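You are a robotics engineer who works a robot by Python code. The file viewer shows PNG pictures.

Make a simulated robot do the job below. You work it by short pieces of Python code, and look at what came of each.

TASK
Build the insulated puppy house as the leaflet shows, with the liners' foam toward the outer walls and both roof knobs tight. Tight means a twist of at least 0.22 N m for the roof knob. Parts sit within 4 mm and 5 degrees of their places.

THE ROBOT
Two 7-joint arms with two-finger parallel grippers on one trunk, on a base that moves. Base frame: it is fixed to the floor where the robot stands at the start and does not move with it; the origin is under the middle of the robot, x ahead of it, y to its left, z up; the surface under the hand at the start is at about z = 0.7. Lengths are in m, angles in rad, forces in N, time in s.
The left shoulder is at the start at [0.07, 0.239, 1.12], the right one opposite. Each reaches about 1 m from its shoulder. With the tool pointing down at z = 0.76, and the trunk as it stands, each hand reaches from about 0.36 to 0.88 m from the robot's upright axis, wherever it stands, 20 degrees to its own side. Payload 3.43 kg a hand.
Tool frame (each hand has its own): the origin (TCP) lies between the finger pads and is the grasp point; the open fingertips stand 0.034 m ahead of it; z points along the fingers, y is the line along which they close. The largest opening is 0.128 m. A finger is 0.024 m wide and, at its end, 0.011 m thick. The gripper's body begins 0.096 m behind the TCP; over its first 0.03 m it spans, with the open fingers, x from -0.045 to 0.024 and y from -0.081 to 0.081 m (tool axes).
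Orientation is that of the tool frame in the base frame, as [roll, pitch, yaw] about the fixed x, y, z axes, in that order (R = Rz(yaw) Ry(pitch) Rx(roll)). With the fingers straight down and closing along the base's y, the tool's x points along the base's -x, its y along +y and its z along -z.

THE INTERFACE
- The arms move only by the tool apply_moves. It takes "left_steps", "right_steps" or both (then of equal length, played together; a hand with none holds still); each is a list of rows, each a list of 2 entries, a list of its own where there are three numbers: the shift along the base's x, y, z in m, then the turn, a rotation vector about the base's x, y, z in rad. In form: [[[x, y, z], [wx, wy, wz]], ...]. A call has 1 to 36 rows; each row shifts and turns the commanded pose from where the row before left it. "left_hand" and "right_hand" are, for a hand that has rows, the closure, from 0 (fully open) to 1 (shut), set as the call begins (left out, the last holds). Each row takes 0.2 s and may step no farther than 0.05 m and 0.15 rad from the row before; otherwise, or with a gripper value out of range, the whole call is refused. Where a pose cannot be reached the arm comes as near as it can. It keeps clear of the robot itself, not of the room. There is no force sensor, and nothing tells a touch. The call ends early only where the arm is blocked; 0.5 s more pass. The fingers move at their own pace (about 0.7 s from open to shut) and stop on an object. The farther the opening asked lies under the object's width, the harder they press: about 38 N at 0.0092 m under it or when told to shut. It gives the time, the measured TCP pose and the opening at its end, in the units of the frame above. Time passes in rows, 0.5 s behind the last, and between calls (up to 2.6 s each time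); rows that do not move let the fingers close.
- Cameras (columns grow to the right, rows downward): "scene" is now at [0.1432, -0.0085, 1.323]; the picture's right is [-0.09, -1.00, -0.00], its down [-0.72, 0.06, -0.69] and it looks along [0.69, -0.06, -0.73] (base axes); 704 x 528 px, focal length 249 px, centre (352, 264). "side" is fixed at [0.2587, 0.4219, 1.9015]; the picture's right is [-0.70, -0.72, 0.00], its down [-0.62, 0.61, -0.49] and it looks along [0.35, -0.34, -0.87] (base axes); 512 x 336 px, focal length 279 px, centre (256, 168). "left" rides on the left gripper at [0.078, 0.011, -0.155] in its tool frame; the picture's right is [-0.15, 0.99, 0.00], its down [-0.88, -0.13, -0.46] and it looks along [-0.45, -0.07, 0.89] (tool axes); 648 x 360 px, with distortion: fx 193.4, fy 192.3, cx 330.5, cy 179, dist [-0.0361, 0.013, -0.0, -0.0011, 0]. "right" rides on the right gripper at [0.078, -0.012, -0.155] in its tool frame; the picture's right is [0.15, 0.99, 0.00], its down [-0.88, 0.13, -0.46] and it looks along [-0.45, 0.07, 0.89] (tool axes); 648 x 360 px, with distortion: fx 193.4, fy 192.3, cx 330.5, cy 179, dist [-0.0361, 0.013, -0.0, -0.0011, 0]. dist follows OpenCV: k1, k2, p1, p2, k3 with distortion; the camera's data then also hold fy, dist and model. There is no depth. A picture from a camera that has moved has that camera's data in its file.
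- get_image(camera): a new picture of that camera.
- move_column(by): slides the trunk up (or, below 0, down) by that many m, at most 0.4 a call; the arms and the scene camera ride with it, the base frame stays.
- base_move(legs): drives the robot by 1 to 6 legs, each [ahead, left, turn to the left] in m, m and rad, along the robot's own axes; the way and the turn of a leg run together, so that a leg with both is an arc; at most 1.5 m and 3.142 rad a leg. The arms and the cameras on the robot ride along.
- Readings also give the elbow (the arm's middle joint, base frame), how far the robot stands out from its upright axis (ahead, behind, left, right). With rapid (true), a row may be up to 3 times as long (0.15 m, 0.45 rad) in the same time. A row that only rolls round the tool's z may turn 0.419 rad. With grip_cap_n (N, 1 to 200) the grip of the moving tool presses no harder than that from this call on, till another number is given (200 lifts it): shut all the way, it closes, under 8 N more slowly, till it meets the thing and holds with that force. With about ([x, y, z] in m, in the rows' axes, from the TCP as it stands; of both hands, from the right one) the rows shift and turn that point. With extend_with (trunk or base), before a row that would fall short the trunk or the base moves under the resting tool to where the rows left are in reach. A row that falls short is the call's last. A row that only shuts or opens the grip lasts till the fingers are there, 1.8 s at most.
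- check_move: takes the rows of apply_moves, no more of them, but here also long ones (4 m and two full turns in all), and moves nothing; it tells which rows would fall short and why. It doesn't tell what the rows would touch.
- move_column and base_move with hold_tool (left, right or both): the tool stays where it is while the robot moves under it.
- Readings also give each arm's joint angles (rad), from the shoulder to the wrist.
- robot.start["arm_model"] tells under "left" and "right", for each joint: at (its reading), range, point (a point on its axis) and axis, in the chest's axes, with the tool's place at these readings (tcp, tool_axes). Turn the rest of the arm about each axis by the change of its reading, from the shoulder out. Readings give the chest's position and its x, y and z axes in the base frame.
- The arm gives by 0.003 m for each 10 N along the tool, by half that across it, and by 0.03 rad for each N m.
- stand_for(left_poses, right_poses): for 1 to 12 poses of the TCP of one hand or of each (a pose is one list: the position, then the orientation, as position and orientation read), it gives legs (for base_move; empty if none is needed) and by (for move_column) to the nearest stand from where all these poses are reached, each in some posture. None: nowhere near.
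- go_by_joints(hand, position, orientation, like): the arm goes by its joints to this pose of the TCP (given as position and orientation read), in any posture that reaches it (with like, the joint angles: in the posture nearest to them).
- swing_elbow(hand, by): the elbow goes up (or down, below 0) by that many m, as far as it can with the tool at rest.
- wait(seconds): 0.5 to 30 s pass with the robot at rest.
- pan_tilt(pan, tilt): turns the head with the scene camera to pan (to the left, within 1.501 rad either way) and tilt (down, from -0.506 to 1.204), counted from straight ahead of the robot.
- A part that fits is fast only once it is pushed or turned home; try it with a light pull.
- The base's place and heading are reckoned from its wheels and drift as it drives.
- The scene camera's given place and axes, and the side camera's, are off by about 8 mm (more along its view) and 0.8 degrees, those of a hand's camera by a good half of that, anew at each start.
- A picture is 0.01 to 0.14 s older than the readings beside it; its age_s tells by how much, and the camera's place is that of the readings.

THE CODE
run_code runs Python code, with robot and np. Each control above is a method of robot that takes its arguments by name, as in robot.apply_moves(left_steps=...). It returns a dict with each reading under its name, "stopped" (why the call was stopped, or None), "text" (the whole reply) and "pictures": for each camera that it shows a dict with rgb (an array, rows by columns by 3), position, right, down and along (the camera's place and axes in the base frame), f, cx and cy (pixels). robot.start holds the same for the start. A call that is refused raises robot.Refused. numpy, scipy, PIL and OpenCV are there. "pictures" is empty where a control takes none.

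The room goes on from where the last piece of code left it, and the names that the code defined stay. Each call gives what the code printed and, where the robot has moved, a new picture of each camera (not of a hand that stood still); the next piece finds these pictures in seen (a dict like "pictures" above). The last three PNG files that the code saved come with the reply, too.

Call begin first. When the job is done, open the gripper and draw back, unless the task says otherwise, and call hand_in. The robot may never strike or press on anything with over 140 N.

Request:
begin()

```text
The code runs in /workdir/runs/start0.
time: 0.0
left_position: [0.7061, 0.1621, 1.1127]
left_orientation: [3.141, -0.001, -3.141]
left_grip_width: 0.128
left_joint angles: [1.758, 0.37, -1.229, 1.169, 1.574, -2.012, 0.831]
left_elbow: [0.4712, 0.3658, 1.2073]
right_position: [0.4632, -0.2402, 1.0273]
right_orientation: [-3.141, -0.003, -3.141]
right_grip_width: 0.1281
right_joint angles: [1.497, 0.817, -1.007, 2.196, -1.3, 2.009, -1.717]
right_elbow: [0.384, -0.5343, 1.1157]
trunk travel left (down, up): [-0.6, 0.34]
robot x, y, heading: [-0.0009, -0.0021, -0.002]
stands out: [0.764, 0.299, 0.451, 0.616]
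chest position: [0.005, -0.0011, 1.1188]
chest axes: [[1.0, 0.0, -0.0045], [0.0, 1.0, 0.0006], [0.0045, -0.0006, 1.0]]
head pan, tilt: [-0.089, 0.808]
at 0 s; pictures: scene, right, left, side
```

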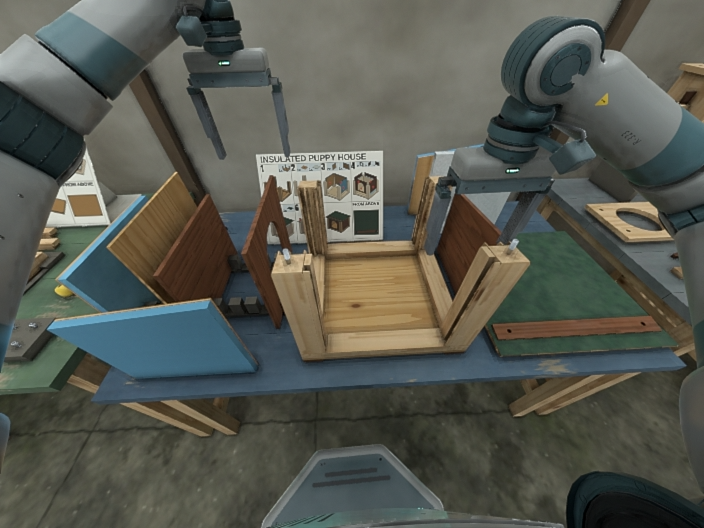

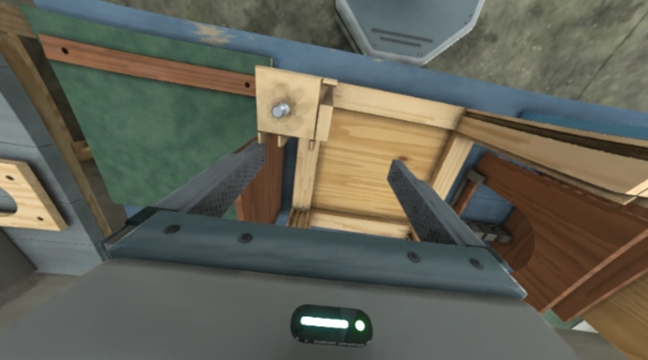

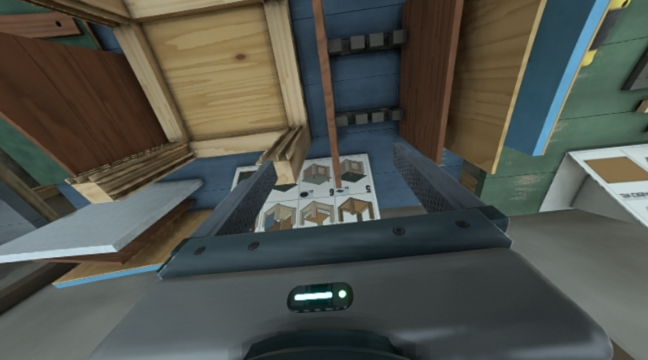

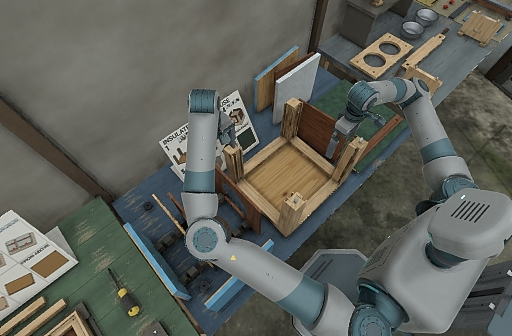

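```python
from PIL import Image
import cv2, json, time
print(robot.start.keys())
print({k:v for k,v in robot.start.items() if k not in ('pictures',)})
for c,p in robot.start['pictures'].items():
    print(c,{k:v for k,v in p.items() if k!='rgb'})
def crop(rgb,box,scale,name):
    im=Image.fromarray(np.asarray(rgb).astype(np.uint8)).crop(box)
    im=im.resize((int(im.width*scale),int(im.height*scale)),Image.LANCZOS)
    im.save(name)
P=robot.start['pictures']
crop(P['scene']['rgb'],(240,130,400,260),7,'a.png')
crop(P['scene']['rgb'],(20,120,704,420),2.2,'b.png')
crop(P['side']['rgb'],(100,20,420,336),4,'c.png')
```

```text
dict_keys(['stopped', 'text', 'time', 'left_position', 'left_orientation', 'left_grip_width', 'left_joint angles', 'left_elbow', 'right_position', 'right_orientation', 'right_grip_width', 'right_joint angles', 'right_elbow', 'trunk travel left (down, up)', 'robot x, y, heading', 'stands out', 'chest position', 'chest axes', 'head pan, tilt', 'pictures', 'arm_model'])
{'stopped': None, 'text': 'time: 0.0\nleft_position: [0.7061, 0.1621, 1.1127]\nleft_orientation: [3.141, -0.001, -3.141]\nleft_grip_width: 0.128\nleft_joint angles: [1.758, 0.37, -1.229, 1.169, 1.574, -2.012, 0.831]\nleft_elbow: [0.4712, 0.3658, 1.2073]\nright_position: [0.4632, -0.2402, 1.0273]\nright_orientation: [-3.141, -0.003, -3.141]\nright_grip_width: 0.1281\nright_joint angles: [1.497, 0.817, -1.007, 2.196, -1.3, 2.009, -1.717]\nright_elbow: [0.384, -0.5343, 1.1157]\ntrunk travel left (down, up): [-0.6, 0.34]\nrobot x, y, heading: [-0.0009, -0.0021, -0.002]\nstands out: [0.764, 0.299, 0.451, 0.616]\nchest position: [0.005, -0.0011, 1.1188]\nchest axes: [[1.0, 0.0, -0.0045], [0.0, 1.0, 0.0006], [0.0045, -0.0006, 1.0]]\nhead pan, tilt: [-0.089, 0.808]', 'time': 0.0, 'left_position':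 [0.7061, 0.1621, 1.1127], 'left_orientation': [3.141, -0.001, -3.141], 'left_grip_width': 0.128, 'left_joint angles': [1.758, 0.37, -1.229, 1.169, 1.574, -2.012, 0.831], 'left_elbow': [0.4712, 0.3658, 1.2073], 'right_position': [0.4632, -0.2402, 1.0273], 'right_orientation': [-3.141, -0.003, -3.141], 'right_grip_width': 0.1281, 'right_joint angles': [1.497, 0.817, -1.007, 2.196, -1.3, 2.009, -1.717], 'right_elbow': [0.384, -0.5343, 1.1157], 'trunk travel left (down, up)': [-0.6, 0.34], 'robot x, y, heading': [-0.0009, -0.0021, -0.002], 'stands out': [0.764, 0.299, 0.451, 0.616], 'chest position': [0.005, -0.0011, 1.1188], 'chest axes': [[1.0, 0.0, -0.0045], [0.0, 1.0, 0.0006], [0.0045, -0.0006, 1.0]], 'head pan, tilt': [-0.089, 0.808], 'arm_model': {'left': {'at': [1.75755, 0.37053, -1.22784, 1.17007, 1.57411, -2.01324, 0.83043], 'range': [[-1.15192, 2.96706], [-0.40143, 2.56563], [-2.56563, 2.56563], [0.03491, 2.51327], [-2.86234, 2.86234], [-2.00713, 2.00713], [-3.00197, 3.00197]], 'point': [[0.065, 0.164, 0.0006], [0.065, 0.2401, 0.0005], [0.1826, 0.2867, 0.0232], [0.4659, 0.3667, 0.0892], [0.5552, 0.3169, 0.1361], [0.6941, 0.1643, 0.2353], [0.6945, 0.1643, 0.1803]], 'axis': [[0.0, -1.0, 0.0006], [-0.19, 0.0006, 0.9818], [-0.9151, -0.3623, -0.1769], [0.2985, -0.3139, -0.9013], [-0.6065, 0.6668, -0.4331], [-0.7379, -0.6748, -0.0056], [-0.0079, 0.0004, 1.0]], 'slides': [False, False, False, False, False, False, False], 'tcp': [0.6959, 0.1642, -0.0007], 'tool_axes': [[-1.0, -0.0004, -0.0079], [-0.0004, 1.0, -0.0004], [0.0079, -0.0004, -1.0]]}, 'right': {'at': [1.49749, 0.81681, -1.00705, 2.1951, -1.29992, 2.00922, -1.71671], 'range': [[-1.15192, 2.96706], [-0.40143, 2.56563], [-2.56563, 2.56563], [0.03491, 2.51327], [-2.86234, 2.86234], [-2.00713, 2.00713], [-3.00197, 3.00197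]], 'point': [[0.065, -0.1626, 0.0008], [0.065, -0.2388, 0.0008], [0.1527, -0.3325, -0.0052], [0.3788, -0.5322, -0.0032], [0.4233, -0.444, 0.0507], [0.4529, -0.2389, 0.148], [0.4533, -0.2389, 0.093]], 'axis': [[0.0, -1.0, 0.0006], [-0.0688, -0.0006, -0.9976], [0.6829, -0.729, -0.0467], [-0.3305, -0.3653, 0.8703], [0.1294, 0.8958, 0.4252], [-0.9892, 0.1462, -0.0069], [0.0069, -0.0003, -1.0]], 'slides': [False, False, False, False, False, False, False], 'tcp': [0.4545, -0.239, -0.088], 'tool_axes': [[-1.0, 0.0009, -0.0069], [0.0009, 1.0, -0.0003], [0.0069, -0.0003, -1.0]]}}}
scene {'position': array([ 0.1432, -0.0085,  1.323 ]), 'right': array([-8.820e-02, -9.961e-01, -2.000e-04]), 'down': array([-0.7227,  0.0641, -0.6882]), 'along': array([ 0.6855, -0.0605, -0.7255]), 'f': 248.8, 'cx': 352.0, 'cy': 264.0, 'age_s': 0.102}
right {'position': array([ 0.3857, -0.2516,  1.1821]), 'right': array([-0.1449,  0.9895,  0.0021]), 'down': array([0.8819, 0.1281, 0.4537]), 'along': array([ 0.4487,  0.0676, -0.8911]), 'f': 193.4, 'cx': 330.5, 'cy': 179.0, 'fy': 192.3, 'dist': array([-0.0361,  0.013 , -0.    , -0.0011,  0.    ]), 'model': 'radial', 'age_s': 0.111}
left {'position': array([0.6301, 0.1735, 1.2681]), 'right': array([0.1461, 0.9893, 0.0015]), 'down': array([ 0.882 , -0.1309,  0.4526]), 'along': array([ 0.448 , -0.0649, -0.8917]), 'f': 193.4, 'cx': 330.5, 'cy': 179.0, 'fy': 192.3, 'dist': array([-0.0361,  0.013 , -0.    , -0.0011,  0.    ]), 'model': 'radial', 'age_s': 0.119}
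side {'position': array([0.2587, 0.4219, 1.9015]), 'right': array([-0.6989, -0.7152,  0.    ]), 'down': array([-0.6236,  0.6093, -0.4897]), 'along': array([ 0.3503, -0.3422, -0.8719]), 'f': 279.3, 'cx': 256.0, 'cy': 168.0, 'age_s': 0.116}
at 0 s; pictures: a.png, b.png, c.png
```

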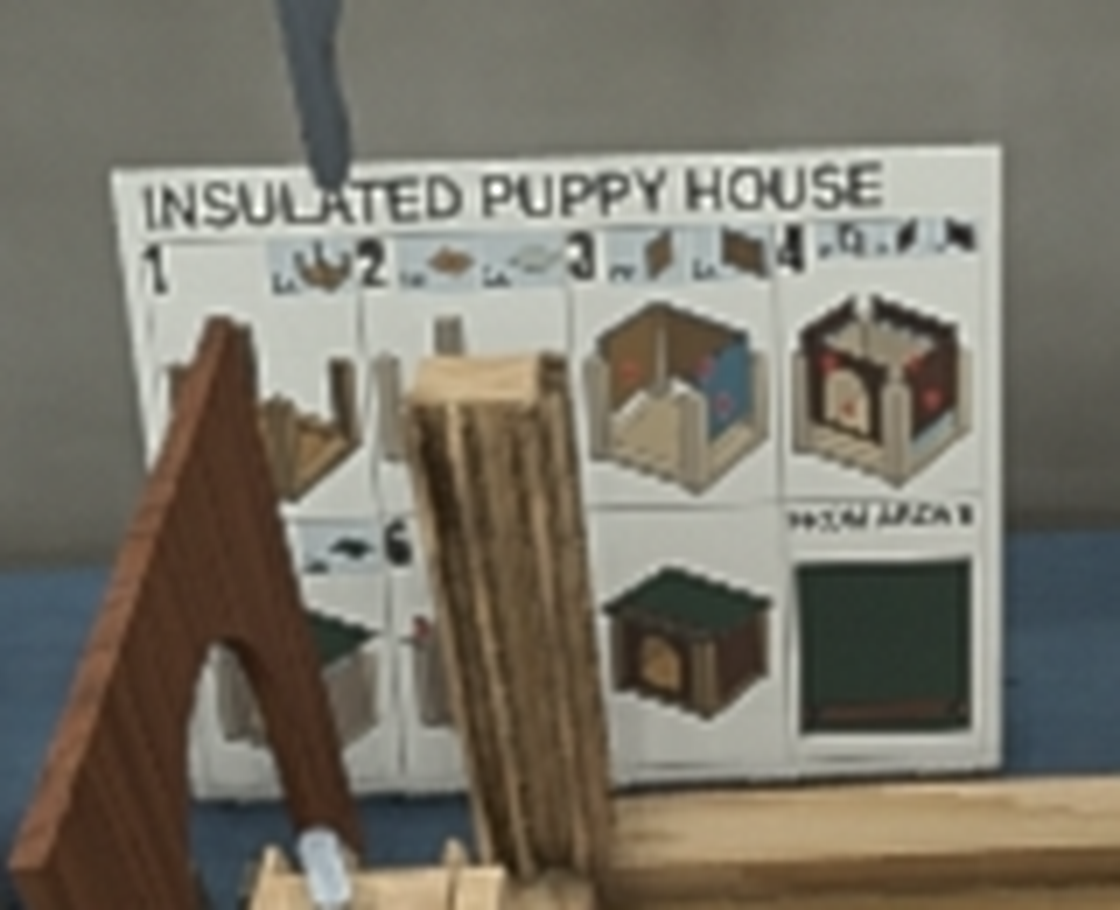

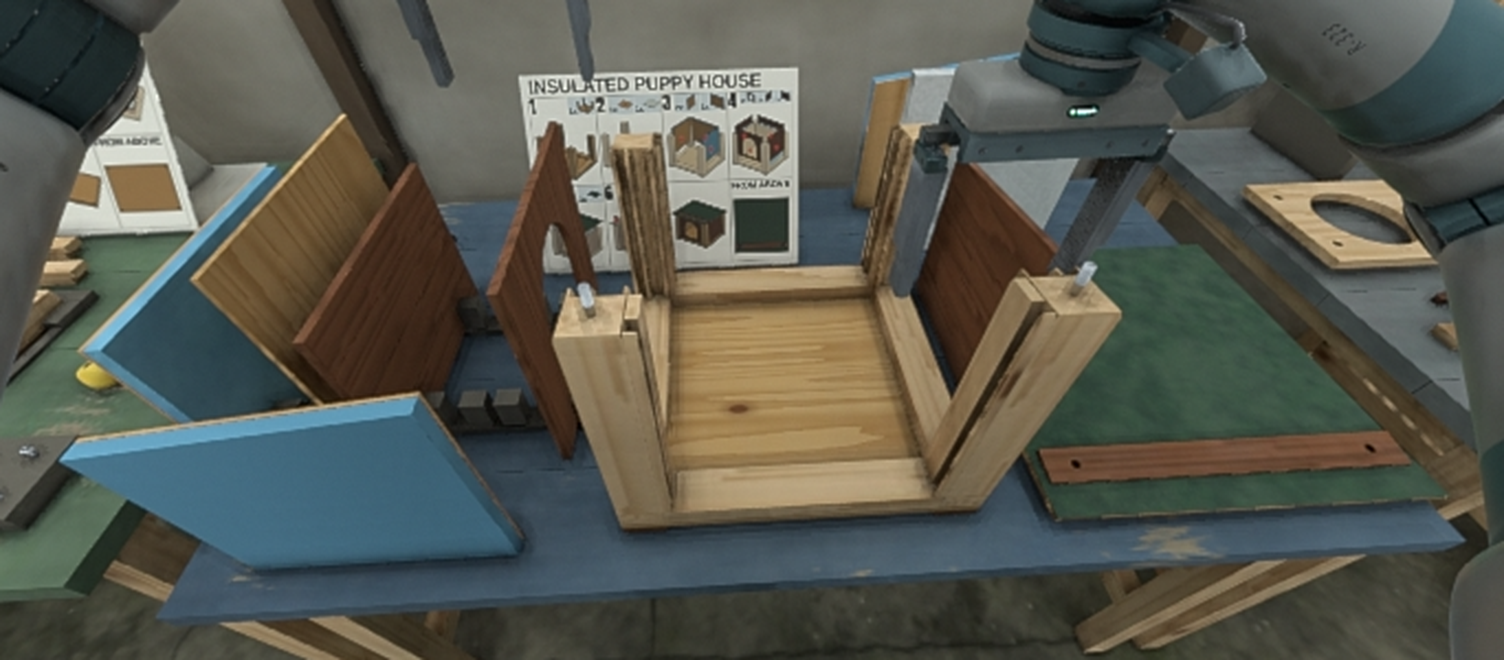

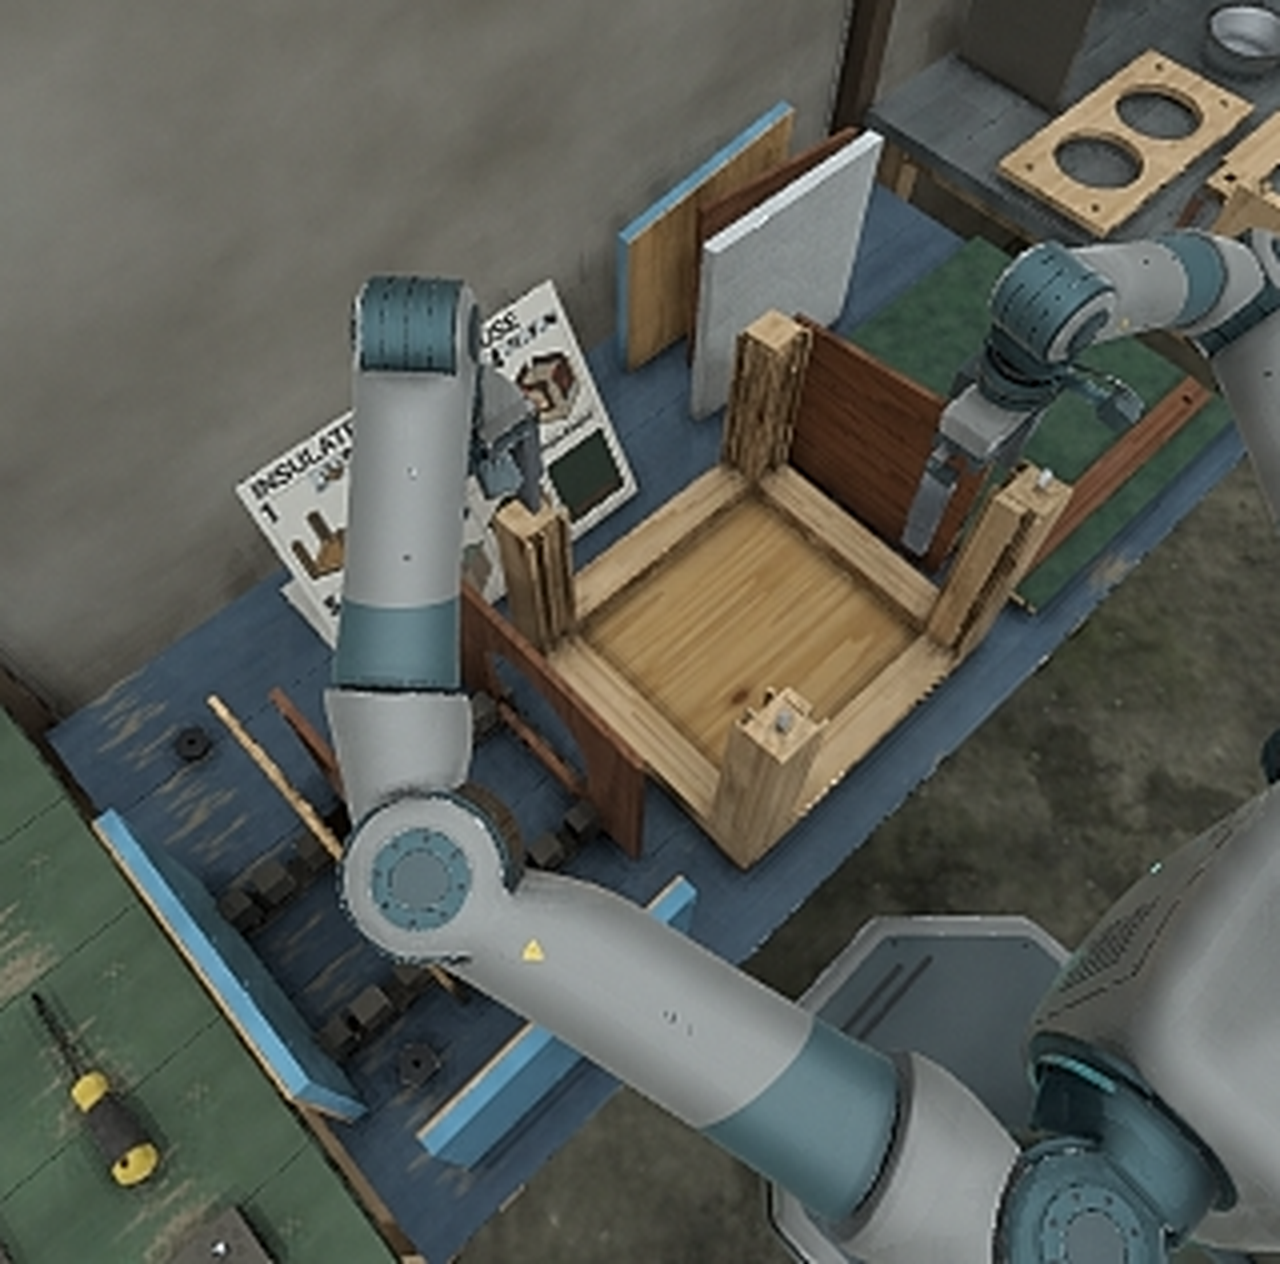

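```python
from scipy.spatial.transform import Rotation as Rot
from PIL import ImageDraw
np.set_printoptions(precision=4,suppress=True,linewidth=160)
S={'r':robot.start}
def upd(r):
    if 'left_position' in r: S['r']=r
    if r.get('stopped'): print('STOPPED:',r['stopped'])
    return r
def pose(h):
    r=S['r']; return np.array(r[h+'_position'],float), Rot.from_euler('xyz',r[h+'_orientation']).as_matrix()
def show(h=None):
    r=S['r']
    for hh in ([h] if h else ['left','right']):
        print(hh,r[hh+'_position'],r[hh+'_orientation'],'w',r[hh+'_grip_width'],'q',r[hh+'_joint angles'],'elb',r[hh+'_elbow'])
    print('t',r['time'],'base',r['robot x, y, heading'],'chest',r['chest position'])
RD=np.array([[-1,0,0],[0,1,0],[0,0,-1.]])
def Rz(a): return Rot.from_euler('z',a,degrees=True).as_matrix()
def Ry(a): return Rot.from_euler('y',a,degrees=True).as_matrix()
def Rx(a): return Rot.from_euler('x',a,degrees=True).as_matrix()
def eul(R): return list(Rot.from_matrix(R).as_euler('xyz'))
def Kd(p):
    K=np.array([[p['f'],0,p['cx']],[0,p.get('fy',p['f']),p['cy']],[0,0,1.]])
    d=np.array(p.get('dist',np.zeros(5)),float)
    return K,d
def camR(p):
    M=np.stack([p['right'],p['down'],p['along']],1).astype(float)
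    U,_,Vt=np.linalg.svd(M); return U@Vt
def ray(p,uv):
    K,d=Kd(p)
    n=cv2.undistortPointsIter(np.array([[uv]],float),K,d,None,None,(3,50,1e-9))[0,0]
    v=camR(p)@np.array([n[0],n[1],1.]); return np.array(p['position'],float),v/np.linalg.norm(v)
def proj(p,X):
    K,d=Kd(p); X=np.atleast_2d(np.array(X,float))
    Xc=(X-np.array(p['position']))@camR(p)
    return cv2.projectPoints(Xc,np.zeros(3),np.zeros(3),K,d)[0][:,0]
def onz(p,uv,z,ax=2):
    o,v=ray(p,uv); return o+v*(z-o[ax])/v[ax]
def tri(obs):
    A=np.zeros((3,3));b=np.zeros(3)
    for p,uv in obs:
        o,v=ray(p,uv);M=np.eye(3)-np.outer(v,v);A+=M;b+=M@o
    X=np.linalg.solve(A,b)
    return X,[np.round(proj(p,X)[0]-np.array(uv),1).tolist() for p,uv in obs]
sc=P['scene'];sd=P['side']
def sdp(u,v): return (100+u/4,20+v/4)
def scp(u,v): return (20+u/2.2,120+v/2.2)
for n,a,b in [('stud NL',(584,288),(785,715)),('stud NR',(1088,266),(1046,476)),('base NL',(622,528),(745,868)),('leaf TL',(519,76),(237,487)),('leaf TR',(798,68),(551,282)),('leaf BR',(798,262),(636,492)),('post FL',(636,142),(522,516)),('door top near',(492,295),(642,768)),('door top far',(553,123),(465,585)),('liner near top',(65,452),(425,1140)),('liner near top2',(420,395),(685,882)),('linerL',(85,352),(305,1098)),('linerL2',(272,168),(105,815)),('linerFar',(873,78),(622,237)),('white',(915,72),(708,247)),('wallR',(968,163),(803,316))]:
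    print(n,tri([(sc,scp(*a)),(sd,sdp(*b))]))
```

```text
stud NL (array([0.4269, 0.0726, 1.0569]), [[-2.2, 2.3], [0.2, -1.5]])
stud NR (array([ 0.4117, -0.2773,  1.0643]), [[-6.0, 1.8], [1.9, -1.4]])
base NL (array([0.4069, 0.0945, 0.7005]), [[-0.7, 1.1], [-0.1, -0.7]])
leaf TL (array([1.0005, 0.2434, 0.9685]), [[-1.8, 1.7], [0.5, -1.9]])
leaf TR (array([ 0.9832, -0.178 ,  0.9711]), [[-2.7, 2.0], [1.3, -2.0]])
leaf BR (array([ 0.8432, -0.1778,  0.6991]), [[-2.5, 1.8], [0.9, -2.0]])
post FL (array([0.7683, 0.0608, 0.9768]), [[-2.8, 2.5], [0.8, -2.4]])
door top near (array([0.4939, 0.1703, 0.992 ]), [[-2.3, 2.4], [0.0, -1.8]])
door top far (array([0.7333, 0.1551, 1.0171]), [[-6.1, 5.2], [1.5, -5.2]])
liner near top (array([0.4064, 0.4942, 0.9373]), [[-0.8, 0.7], [-0.1, -0.5]])
liner near top2 (array([0.4034, 0.2109, 0.9755]), [[-2.9, 3.3], [-0.3, -2.1]])
linerL (array([0.4985, 0.539 , 0.9474]), [[-3.7, 3.0], [-0.4, -2.4]])
linerL2 (array([0.8097, 0.5278, 0.9424]), [[-2.2, 1.8], [0.1, -2.1]])
linerFar (array([ 0.9957, -0.3035,  0.9465]), [[-2.6, 1.7], [1.3, -1.8]])
white (array([ 0.8699, -0.3156,  1.0074]), [[-3.2, 1.9], [1.5, -1.8]])
wallR (array([ 0.7699, -0.3777,  0.9263]), [[-2.9, 1.4], [1.3, -1.4]])
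at 0 s; pictures: none, as the robot has not moved
```

```python
def rows_for(p0,R0,p1,R1,sp=0.03,sr=0.1,n=None):
    dp=np.array(p1,float)-p0; w=Rot.from_matrix(R1@R0.T).as_rotvec()
    if n is None: n=max(1,int(np.ceil(max(np.linalg.norm(dp)/sp,np.linalg.norm(w)/sr))))
    return [[(dp/n).tolist(),(w/n).tolist()] for _ in range(n)]
def play(h,rows,hand=None,**kw):
    r=None
    for i in range(0,len(rows),36):
        a={h+'_steps':rows[i:i+36]}
        if hand is not None: a[h+'_hand']=hand
        r=upd(robot.apply_moves(**a,**kw))
        if r.get('stopped'): break
    return r
def goto(h,p=None,R=None,sp=0.03,sr=0.1,hand=None,check=True,quiet=False,**kw):
    p0,R0=pose(h)
    if p is None:p=p0
    if R is None:R=R0
    rows=rows_for(p0,R0,p,R,sp,sr)
    r=play(h,rows,hand,**kw)
    p1,R1=pose(h)
    if not quiet: print(h,'at',p1,'err mm',np.round((p1-p)*1000,1),'deg',np.round(Rot.from_matrix(R1@R.T).as_rotvec(degrees=True),2),'w',r[h+'_grip_width'],'q',r[h+'_joint angles'])
    return r
def mv(h,d,w=(0,0,0),sp=0.03,sr=0.1,hand=None,**kw):
    p0,R0=pose(h)
    rows=rows_for(p0,R0,p0+np.array(d),Rot.from_rotvec(w,degrees=True).as_matrix()@R0,sp,sr)
    r=play(h,rows,hand,**kw)
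    p1,R1=pose(h)
    print(h,'at',p1,'moved mm',np.round((p1-p0)*1000,1),'deg',np.round(Rot.from_matrix(R1@R0.T).as_rotvec(degrees=True),2),'w',r[h+'_grip_width'])
    return r
def chk(h,p,R):
    p0,R0=pose(h)
    r=robot.check_move(**{h+'_steps':rows_for(p0,R0,p,R,0.1,0.3)})
    print(r['text']); return r
IM={}
def snap(c,name=None):
    r=robot.get_image(camera=c); p=r['pictures'][c]
    if name: IM[name]=p
    return p
IM['sc0']=sc;IM['sd0']=sd;IM['l0']=P['left'];IM['r0']=P['right']
r=upd(robot.move_column(by=0.25)); show()
print(r['text'])
```

```text
left [0.7055, 0.1625, 1.3614] [3.139, -0.003, -3.141] w 0.128 q [1.761, 0.37, -1.232, 1.171, 1.58, -2.014, 0.833] elb [0.4727, 0.3671, 1.4566]
right [0.4638, -0.2411, 1.2757] [3.14, -0.004, 3.14] w 0.1281 q [1.503, 0.819, -1.007, 2.194, -1.293, 2.009, -1.716] elb [0.3828, -0.5327, 1.3635]
t 3.6 base [-0.0009, -0.0021, -0.002] chest [0.0059, -0.001, 1.3668]
time: 3.6
left_position: [0.7055, 0.1625, 1.3614]
left_orientation: [3.139, -0.003, -3.141]
left_grip_width: 0.128
left_joint angles: [1.761, 0.37, -1.232, 1.171, 1.58, -2.014, 0.833]
left_elbow: [0.4727, 0.3671, 1.4566]
right_position: [0.4638, -0.2411, 1.2757]
right_orientation: [3.14, -0.004, 3.14]
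right_grip_width: 0.1281
right_joint angles: [1.503, 0.819, -1.007, 2.194, -1.293, 2.009, -1.716]
right_elbow: [0.3828, -0.5327, 1.3635]
trunk travel left (down, up): [-0.85, 0.09]
robot x, y, heading: [-0.0009, -0.0021, -0.002]
stands out: [0.765, 0.299, 0.45, 0.616]
chest position: [0.0059, -0.001, 1.3668]
chest axes: [[1.0, 0.0, -0.0046], [0.0, 1.0, 0.0006], [0.0046, -0.0006, 1.0]]
head pan, tilt: [-0.089, 0.808]
at 4 s; pictures: scene, right, left, side
```

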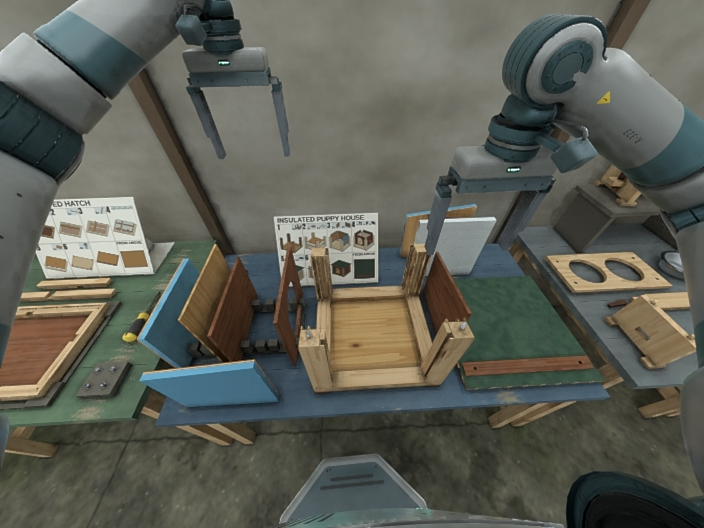

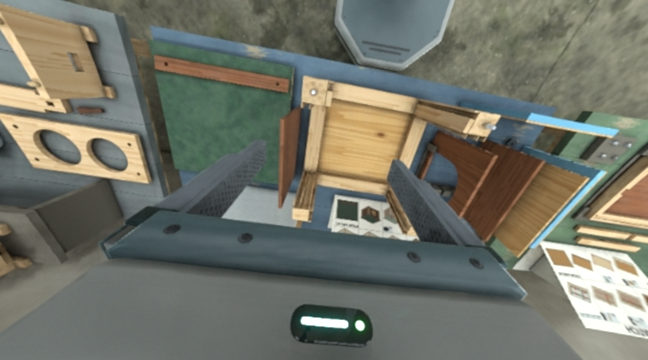

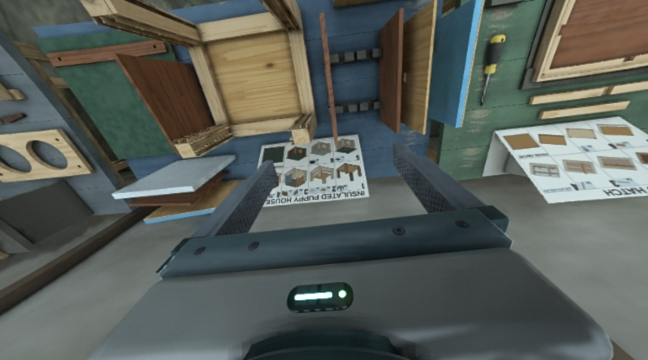

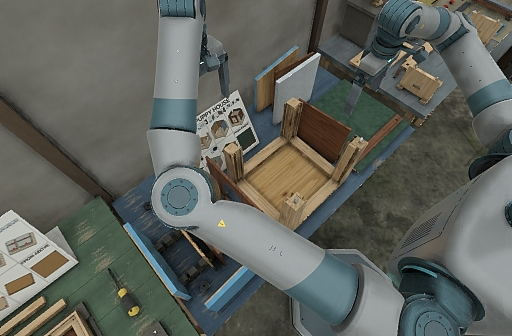

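```python
for k in ('scene','right','left','side'): IM[k+'1']=seen[k]
chk('left',[0.84,0.03,1.08],Ry(-25)@RD)
print(Ry(-25)@RD)
```

```text
every row is in reach
[[-0.9063  0.      0.4226]
 [ 0.      1.      0.    ]
 [-0.4226  0.     -0.9063]]
at 4 s; pictures: scene, side
```

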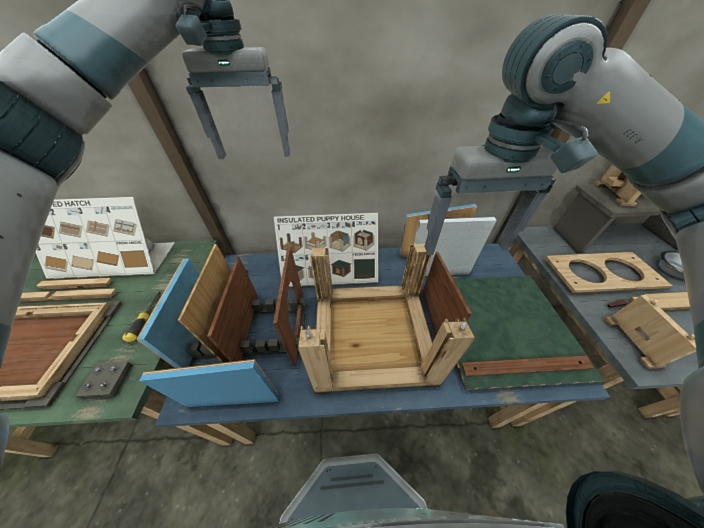

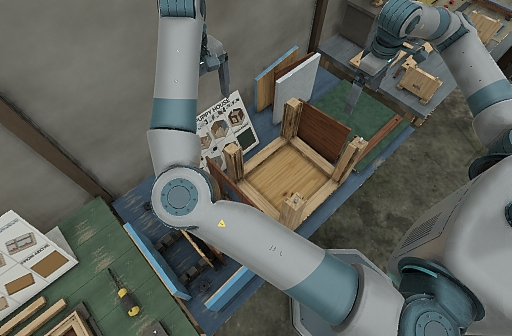

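```python
goto('left',[0.86,0.06,1.06],Ry(-20)@RD)
p=snap('left','l2')
def rectify(p,O,U,V,w,h,ppm,name=None):
    # plane picture: O origin, U,V unit dirs
    us=np.arange(int(w*ppm))/ppm; vs=np.arange(int(h*ppm))/ppm
    uu,vv=np.meshgrid(us,vs)
    X=np.array(O)+uu[...,None]*np.array(U)+vv[...,None]*np.array(V)
    Xc=(X-np.array(p['position']))@camR(p)
    x=Xc[...,0]/Xc[...,2];y=Xc[...,1]/Xc[...,2]
    K,d=Kd(p); r2=x*x+y*y; f=1+d[0]*r2+d[1]*r2*r2+d[4]*r2**3
    xd=x*f+2*d[2]*x*y+d[3]*(r2+2*x*x); yd=y*f+d[2]*(r2+2*y*y)+2*d[3]*x*y
    mx=(K[0,0]*xd+K[0,2]).astype(np.float32);my=(K[1,1]*yd+K[1,2]).astype(np.float32)
    mx[Xc[...,2]<=0]=-10
    out=cv2.remap(np.asarray(p['rgb']).astype(np.uint8),mx,my,cv2.INTER_CUBIC)
    if name: Image.fromarray(out).save(name)
    return out
LV=np.array([0.843-0.985,0,0.70-0.97]);LV/=np.linalg.norm(LV)
rectify(p,np.array([0.99,0.27,0.97])-0.02*LV,[0,-1,0],LV,0.48,0.36,3000,'a.png')
```

```text
left at [0.86   0.0589 1.0598] err mm [ 0.  -1.1 -0.2] deg [-0.09  0.18 -0.05] w 0.128 q [1.442, 0.105, -1.543, 0.801, 1.232, -1.223, 0.75]
at 7 s; pictures: scene, left, side, a.png
```

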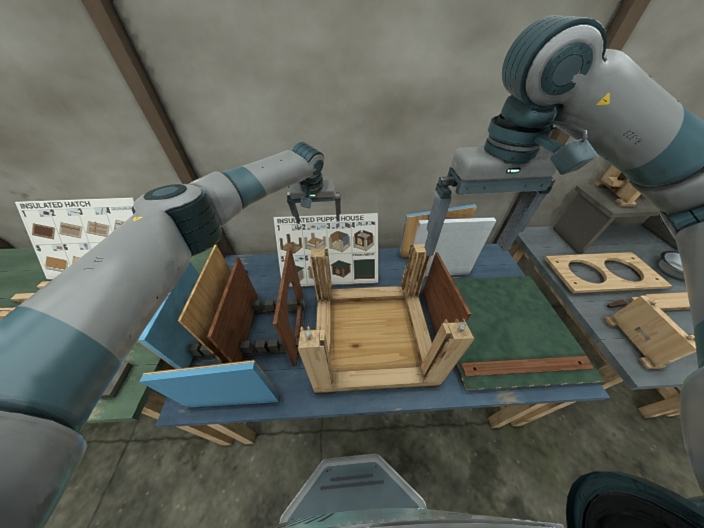

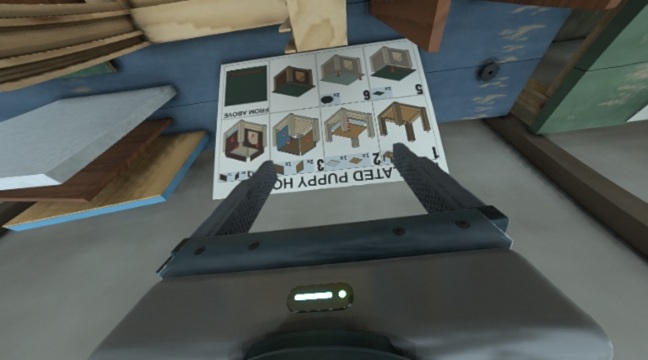

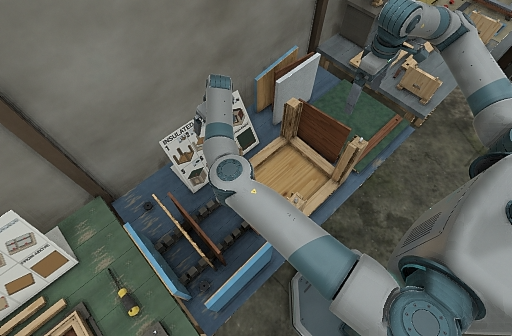

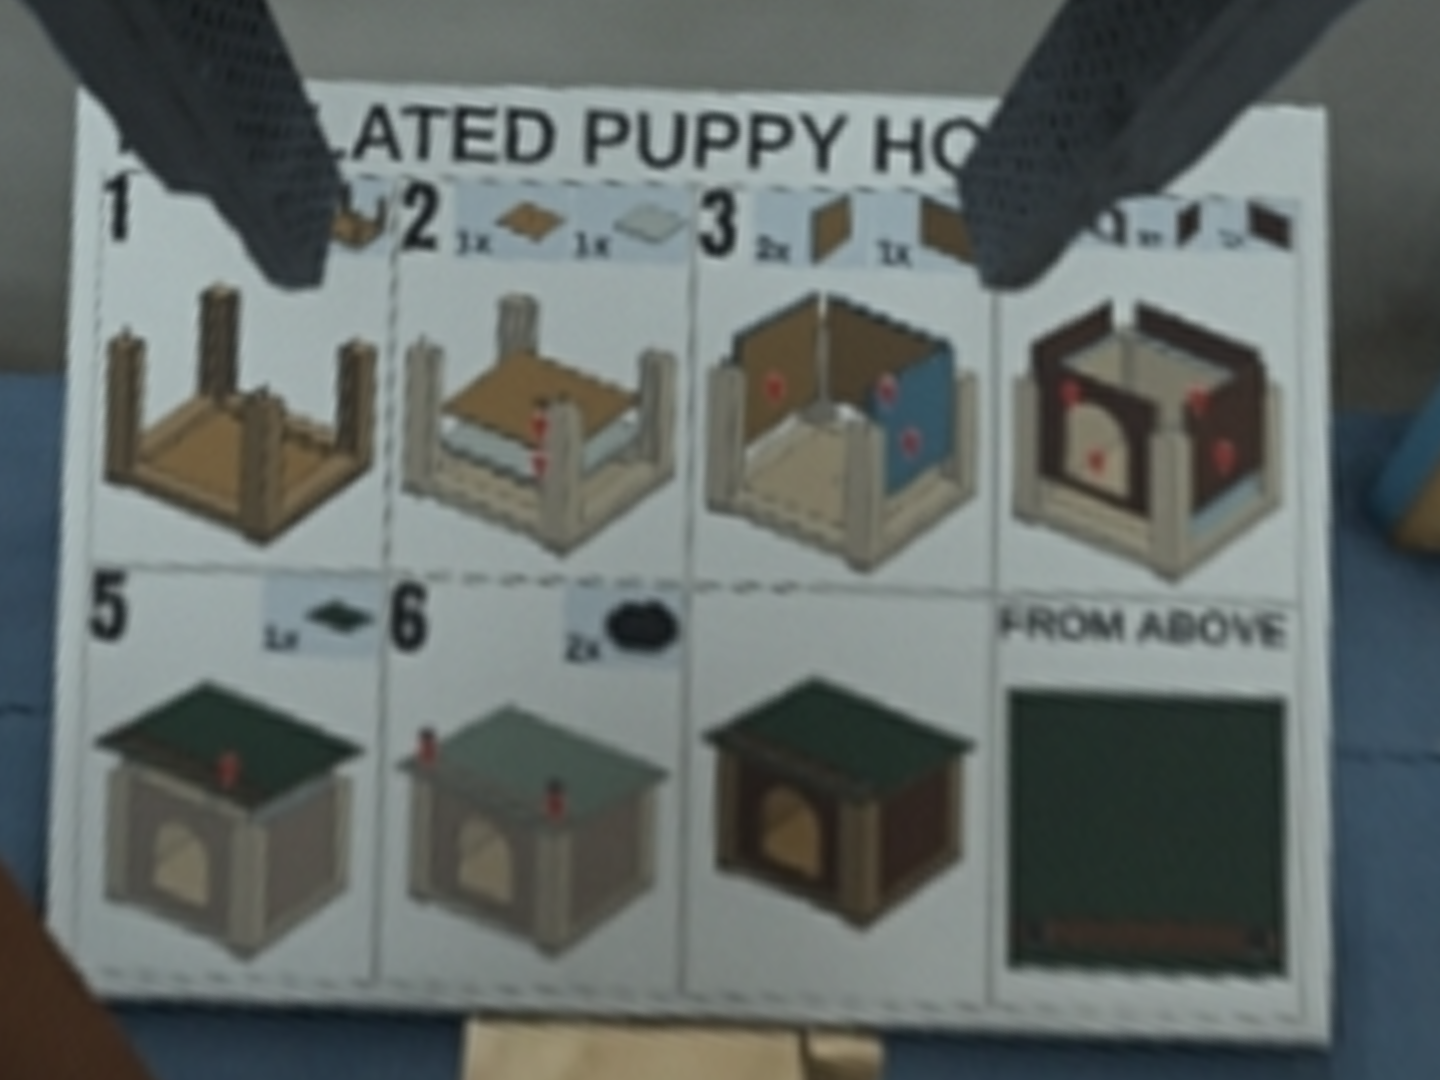

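```python
r=chk('left',[0.91,0.04,1.02],Ry(-35)@RD)
if 'every row' in r['text']:
    goto('left',[0.91,0.04,1.02],Ry(-35)@RD)
p=snap('left','l3')
rectify(p,np.array([0.99,0.27,0.97])-0.02*LV,[0,-1,0],LV,0.48,0.36,3000,'a.png');
```

```text
every row is in reach
left at [0.9103 0.0419 1.0204] err mm [0.3 1.9 0.4] deg [ 0.03 -0.24  0.17] w 0.128 q [1.381, 0.044, -1.641, 0.712, 1.026, -0.927, 0.887]
at 8 s; pictures: scene, left, side, a.png
```

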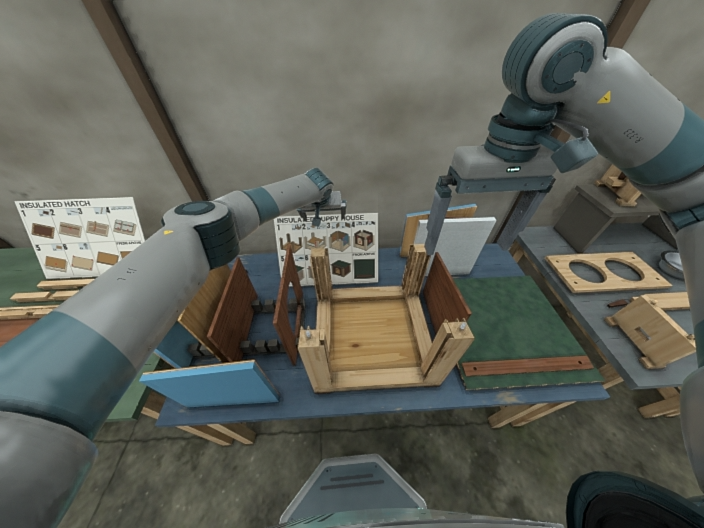

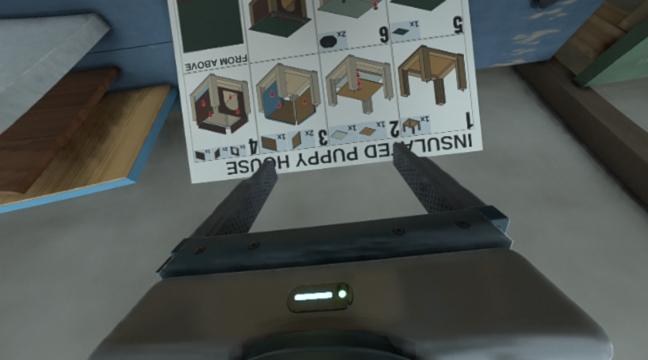

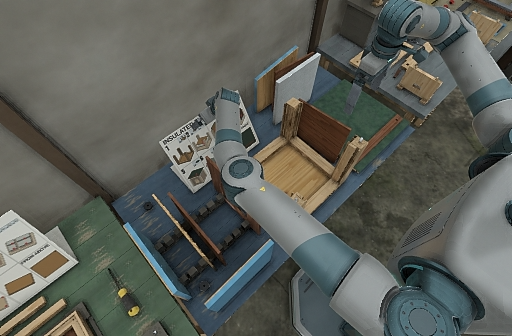

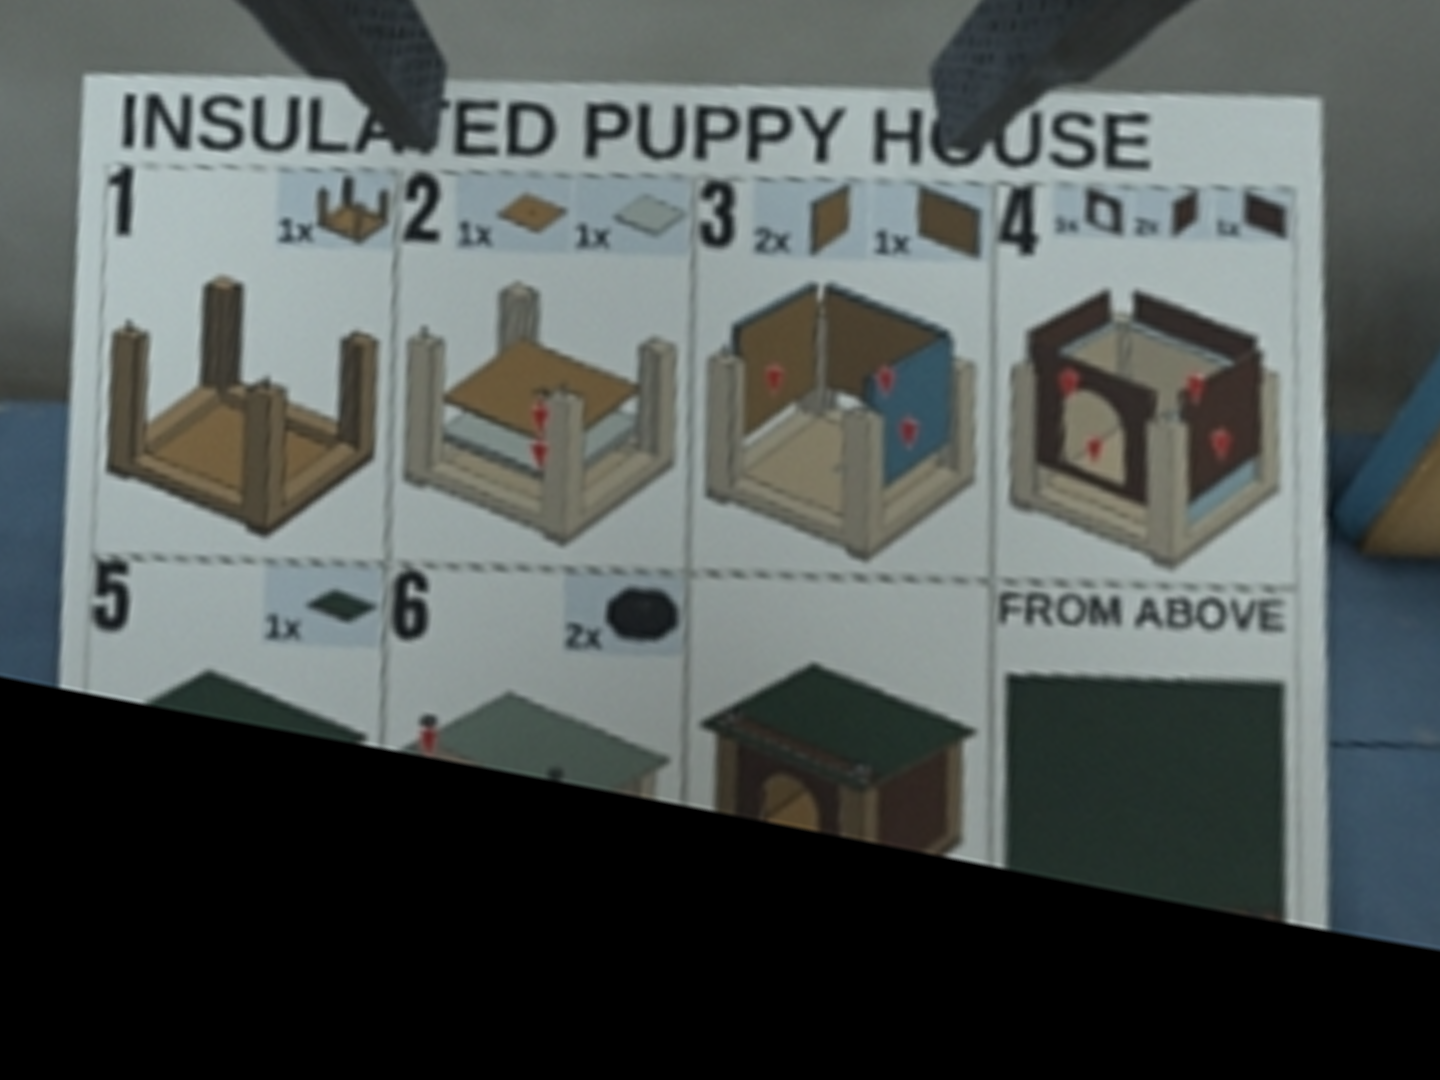

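```python
import pickle
def view(h,name,p,R,**kw):
    r=goto(h,p,R,sp=0.045,sr=0.14,**kw)
    robot.wait(seconds=0.5)
    return snap(h,name)
goto('left',[0.80,0.10,1.15],Ry(-10)@RD)
view('left','l4',[0.72,0.35,1.12],RD)
view('left','l5',[0.58,0.45,1.12],RD)
view('left','l6',[0.62,0.30,1.14],Rz(-40)@RD)
view('left','l7',[0.62,0.50,1.12],Rx(-20)@Rz(-30)@RD)
def sheet(names,fn,scale=1.2,cols=2,rot=True):
    ims=[]
    for n in names:
        a=np.asarray((IM[n] if isinstance(n,str) else n)['rgb']).astype(np.uint8)
        if rot and a.shape[1]==648: a=a[::-1,::-1]
        a=cv2.resize(a,None,fx=scale,fy=scale,interpolation=cv2.INTER_CUBIC); ims.append(a)
    while len(ims)%cols: ims.append(np.zeros_like(ims[0]))
    Image.fromarray(np.vstack([np.hstack(ims[i:i+cols]) for i in range(0,len(ims),cols)])).save(fn)
sheet(['l4','l5','l6','l7'],'a.png',1.4,rot=False)
```

```text
left at [0.8007 0.1002 1.1497] err mm [ 0.7  0.2 -0.3] deg [-0.15 -0.14 -0.12] w 0.128 q [1.557, 0.258, -1.497, 1.049, 1.398, -1.492, 0.787]
left at [0.7188 0.3486 1.1209] err mm [-1.2 -1.4  0.9] deg [-0.15 -0.    0.15] w 0.128 q [1.529, 0.735, -1.517, 1.299, 1.534, -1.581, 0.567]
left at [0.5808 0.4495 1.1203] err mm [ 0.8 -0.5  0.3] deg [ 0.15  0.17 -0.26] w 0.128 q [1.527, 1.134, -1.525, 1.744, 1.55, -1.581, 0.604]
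left at [0.6185 0.3038 1.1407] err mm [-1.5  3.8  0.7] deg [-0.15  0.05 -0.03] w 0.128 q [1.552, 0.859, -1.517, 1.744, 1.564, -1.607, 0.187]
left at [0.6198 0.5017 1.1209] err mm [-0.2  1.7  0.9] deg [ 0.11 -0.13  0.28] w 0.128 q [1.419, 1.14, -1.398, 1.344, 1.84, -1.511, -0.328]
at 19 s; pictures: scene, left, side, a.png
```

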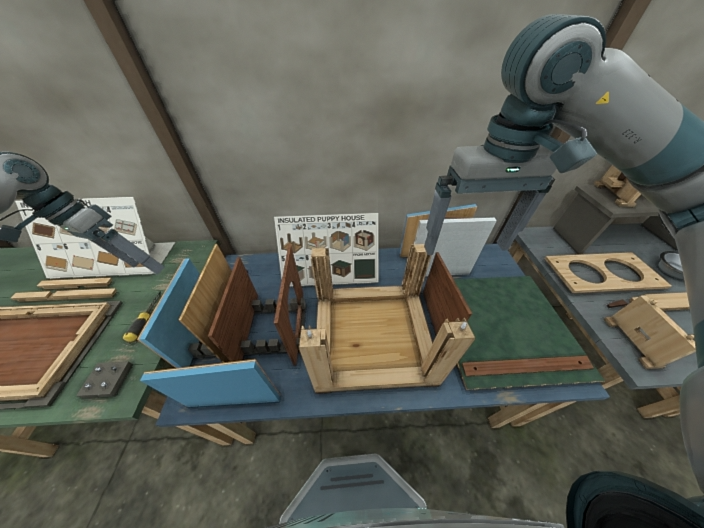

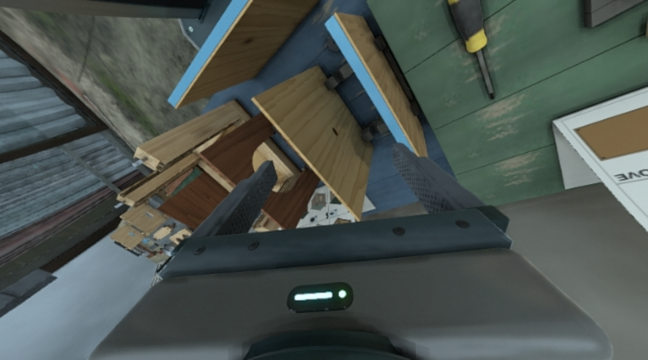

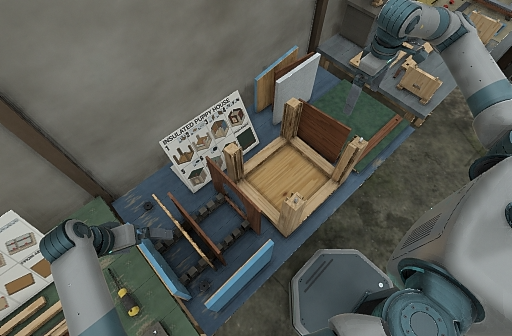

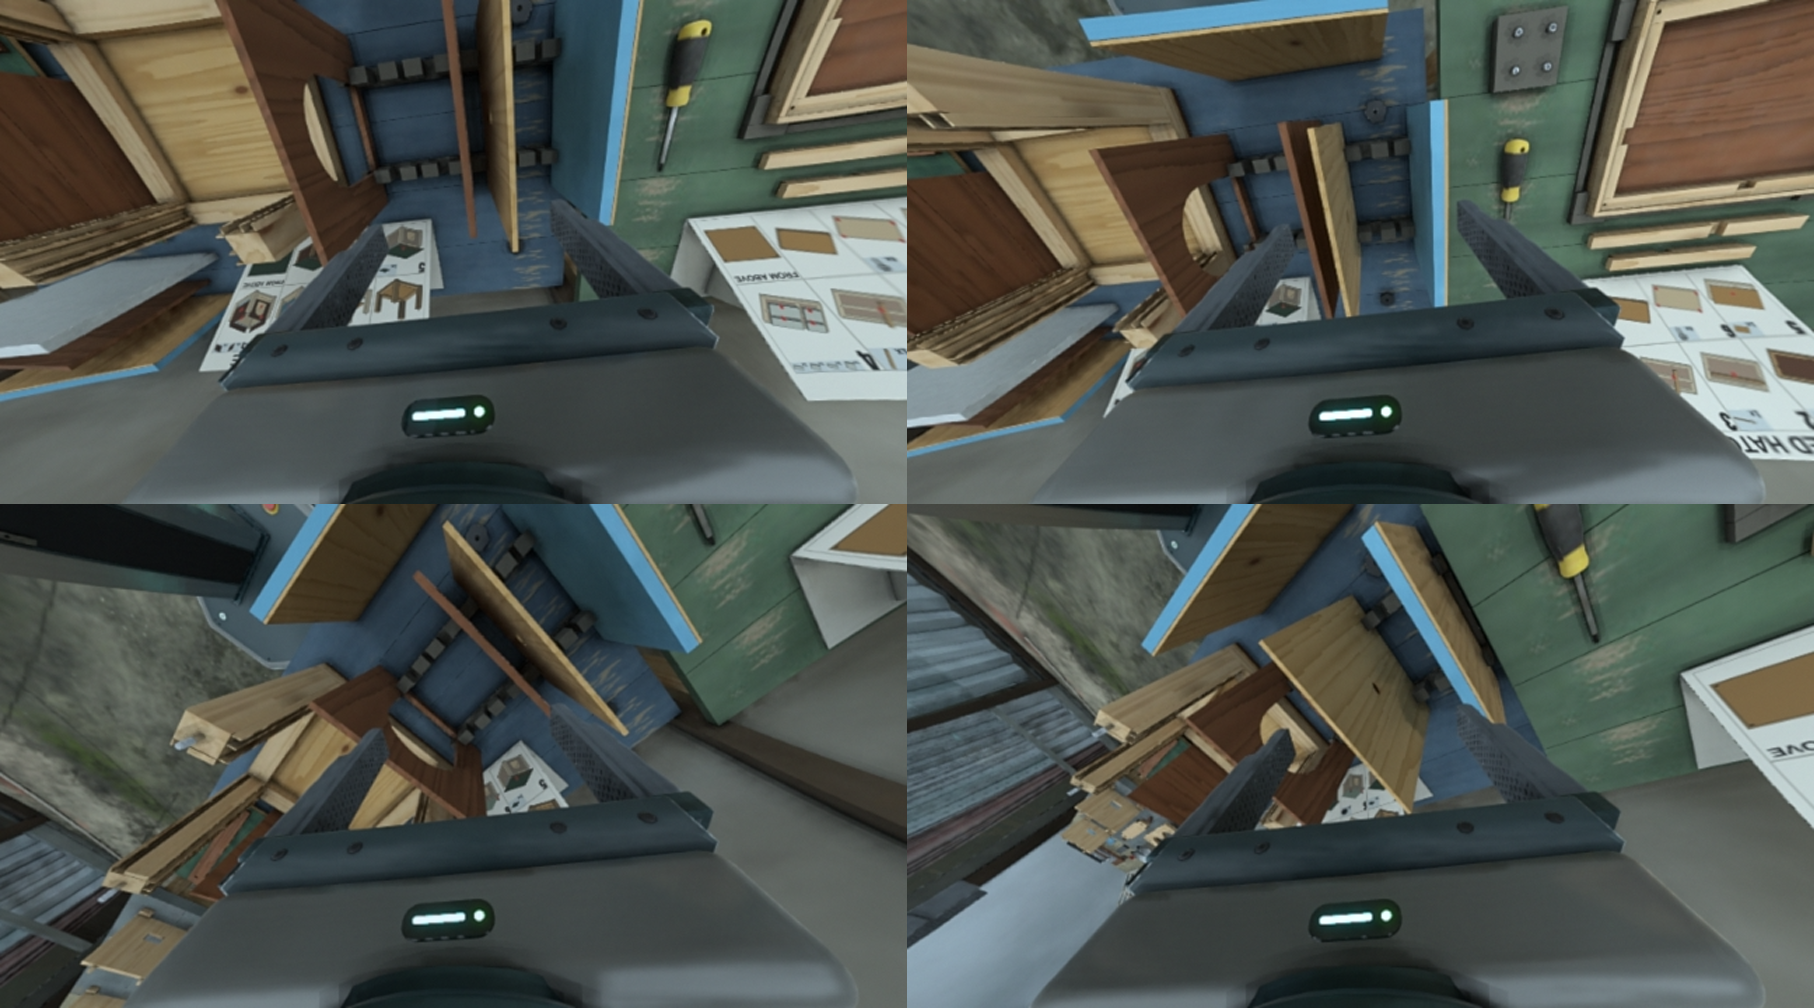

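```python
view('left','l8',[0.58,0.25,1.16],RD)
view('left','l9',[0.50,0.02,1.13],RD)
view('left','l10',[0.66,-0.02,1.12],Ry(10)@RD)
view('left','l11',[0.78,0.0,1.08],RD)
sheet(['l8','l9','l10','l11'],'a.png',1.4,rot=False)
```

```text
left at [0.5814 0.2482 1.1587] err mm [ 1.4 -1.8 -1.3] deg [ 0.03 -0.11  0.15] w 0.128 q [1.546, 0.819, -1.497, 1.895, 1.567, -1.627, 1.079]
left at [0.4997 0.0199 1.1304] err mm [-0.3 -0.1  0.4] deg [-0.09 -0.    0.09] w 0.128 q [1.522, 0.354, -1.527, 1.99, 1.536, -1.611, 1.634]
left at [ 0.6617 -0.0224  1.1214] err mm [ 1.7 -2.4  1.4] deg [ 0.09  0.54 -0.11] w 0.128 q [1.517, 0.108, -1.517, 1.15, 1.656, -1.682, 1.047]
left at [ 0.7745 -0.0013  1.0792] err mm [-5.5 -1.3 -0.8] deg [ 0.21 -0.11 -0.09] w 0.128 q [1.482, -0.014, -1.536, 0.721, 1.478, -1.522, 0.733]
at 28 s; pictures: scene, left, side, a.png
```

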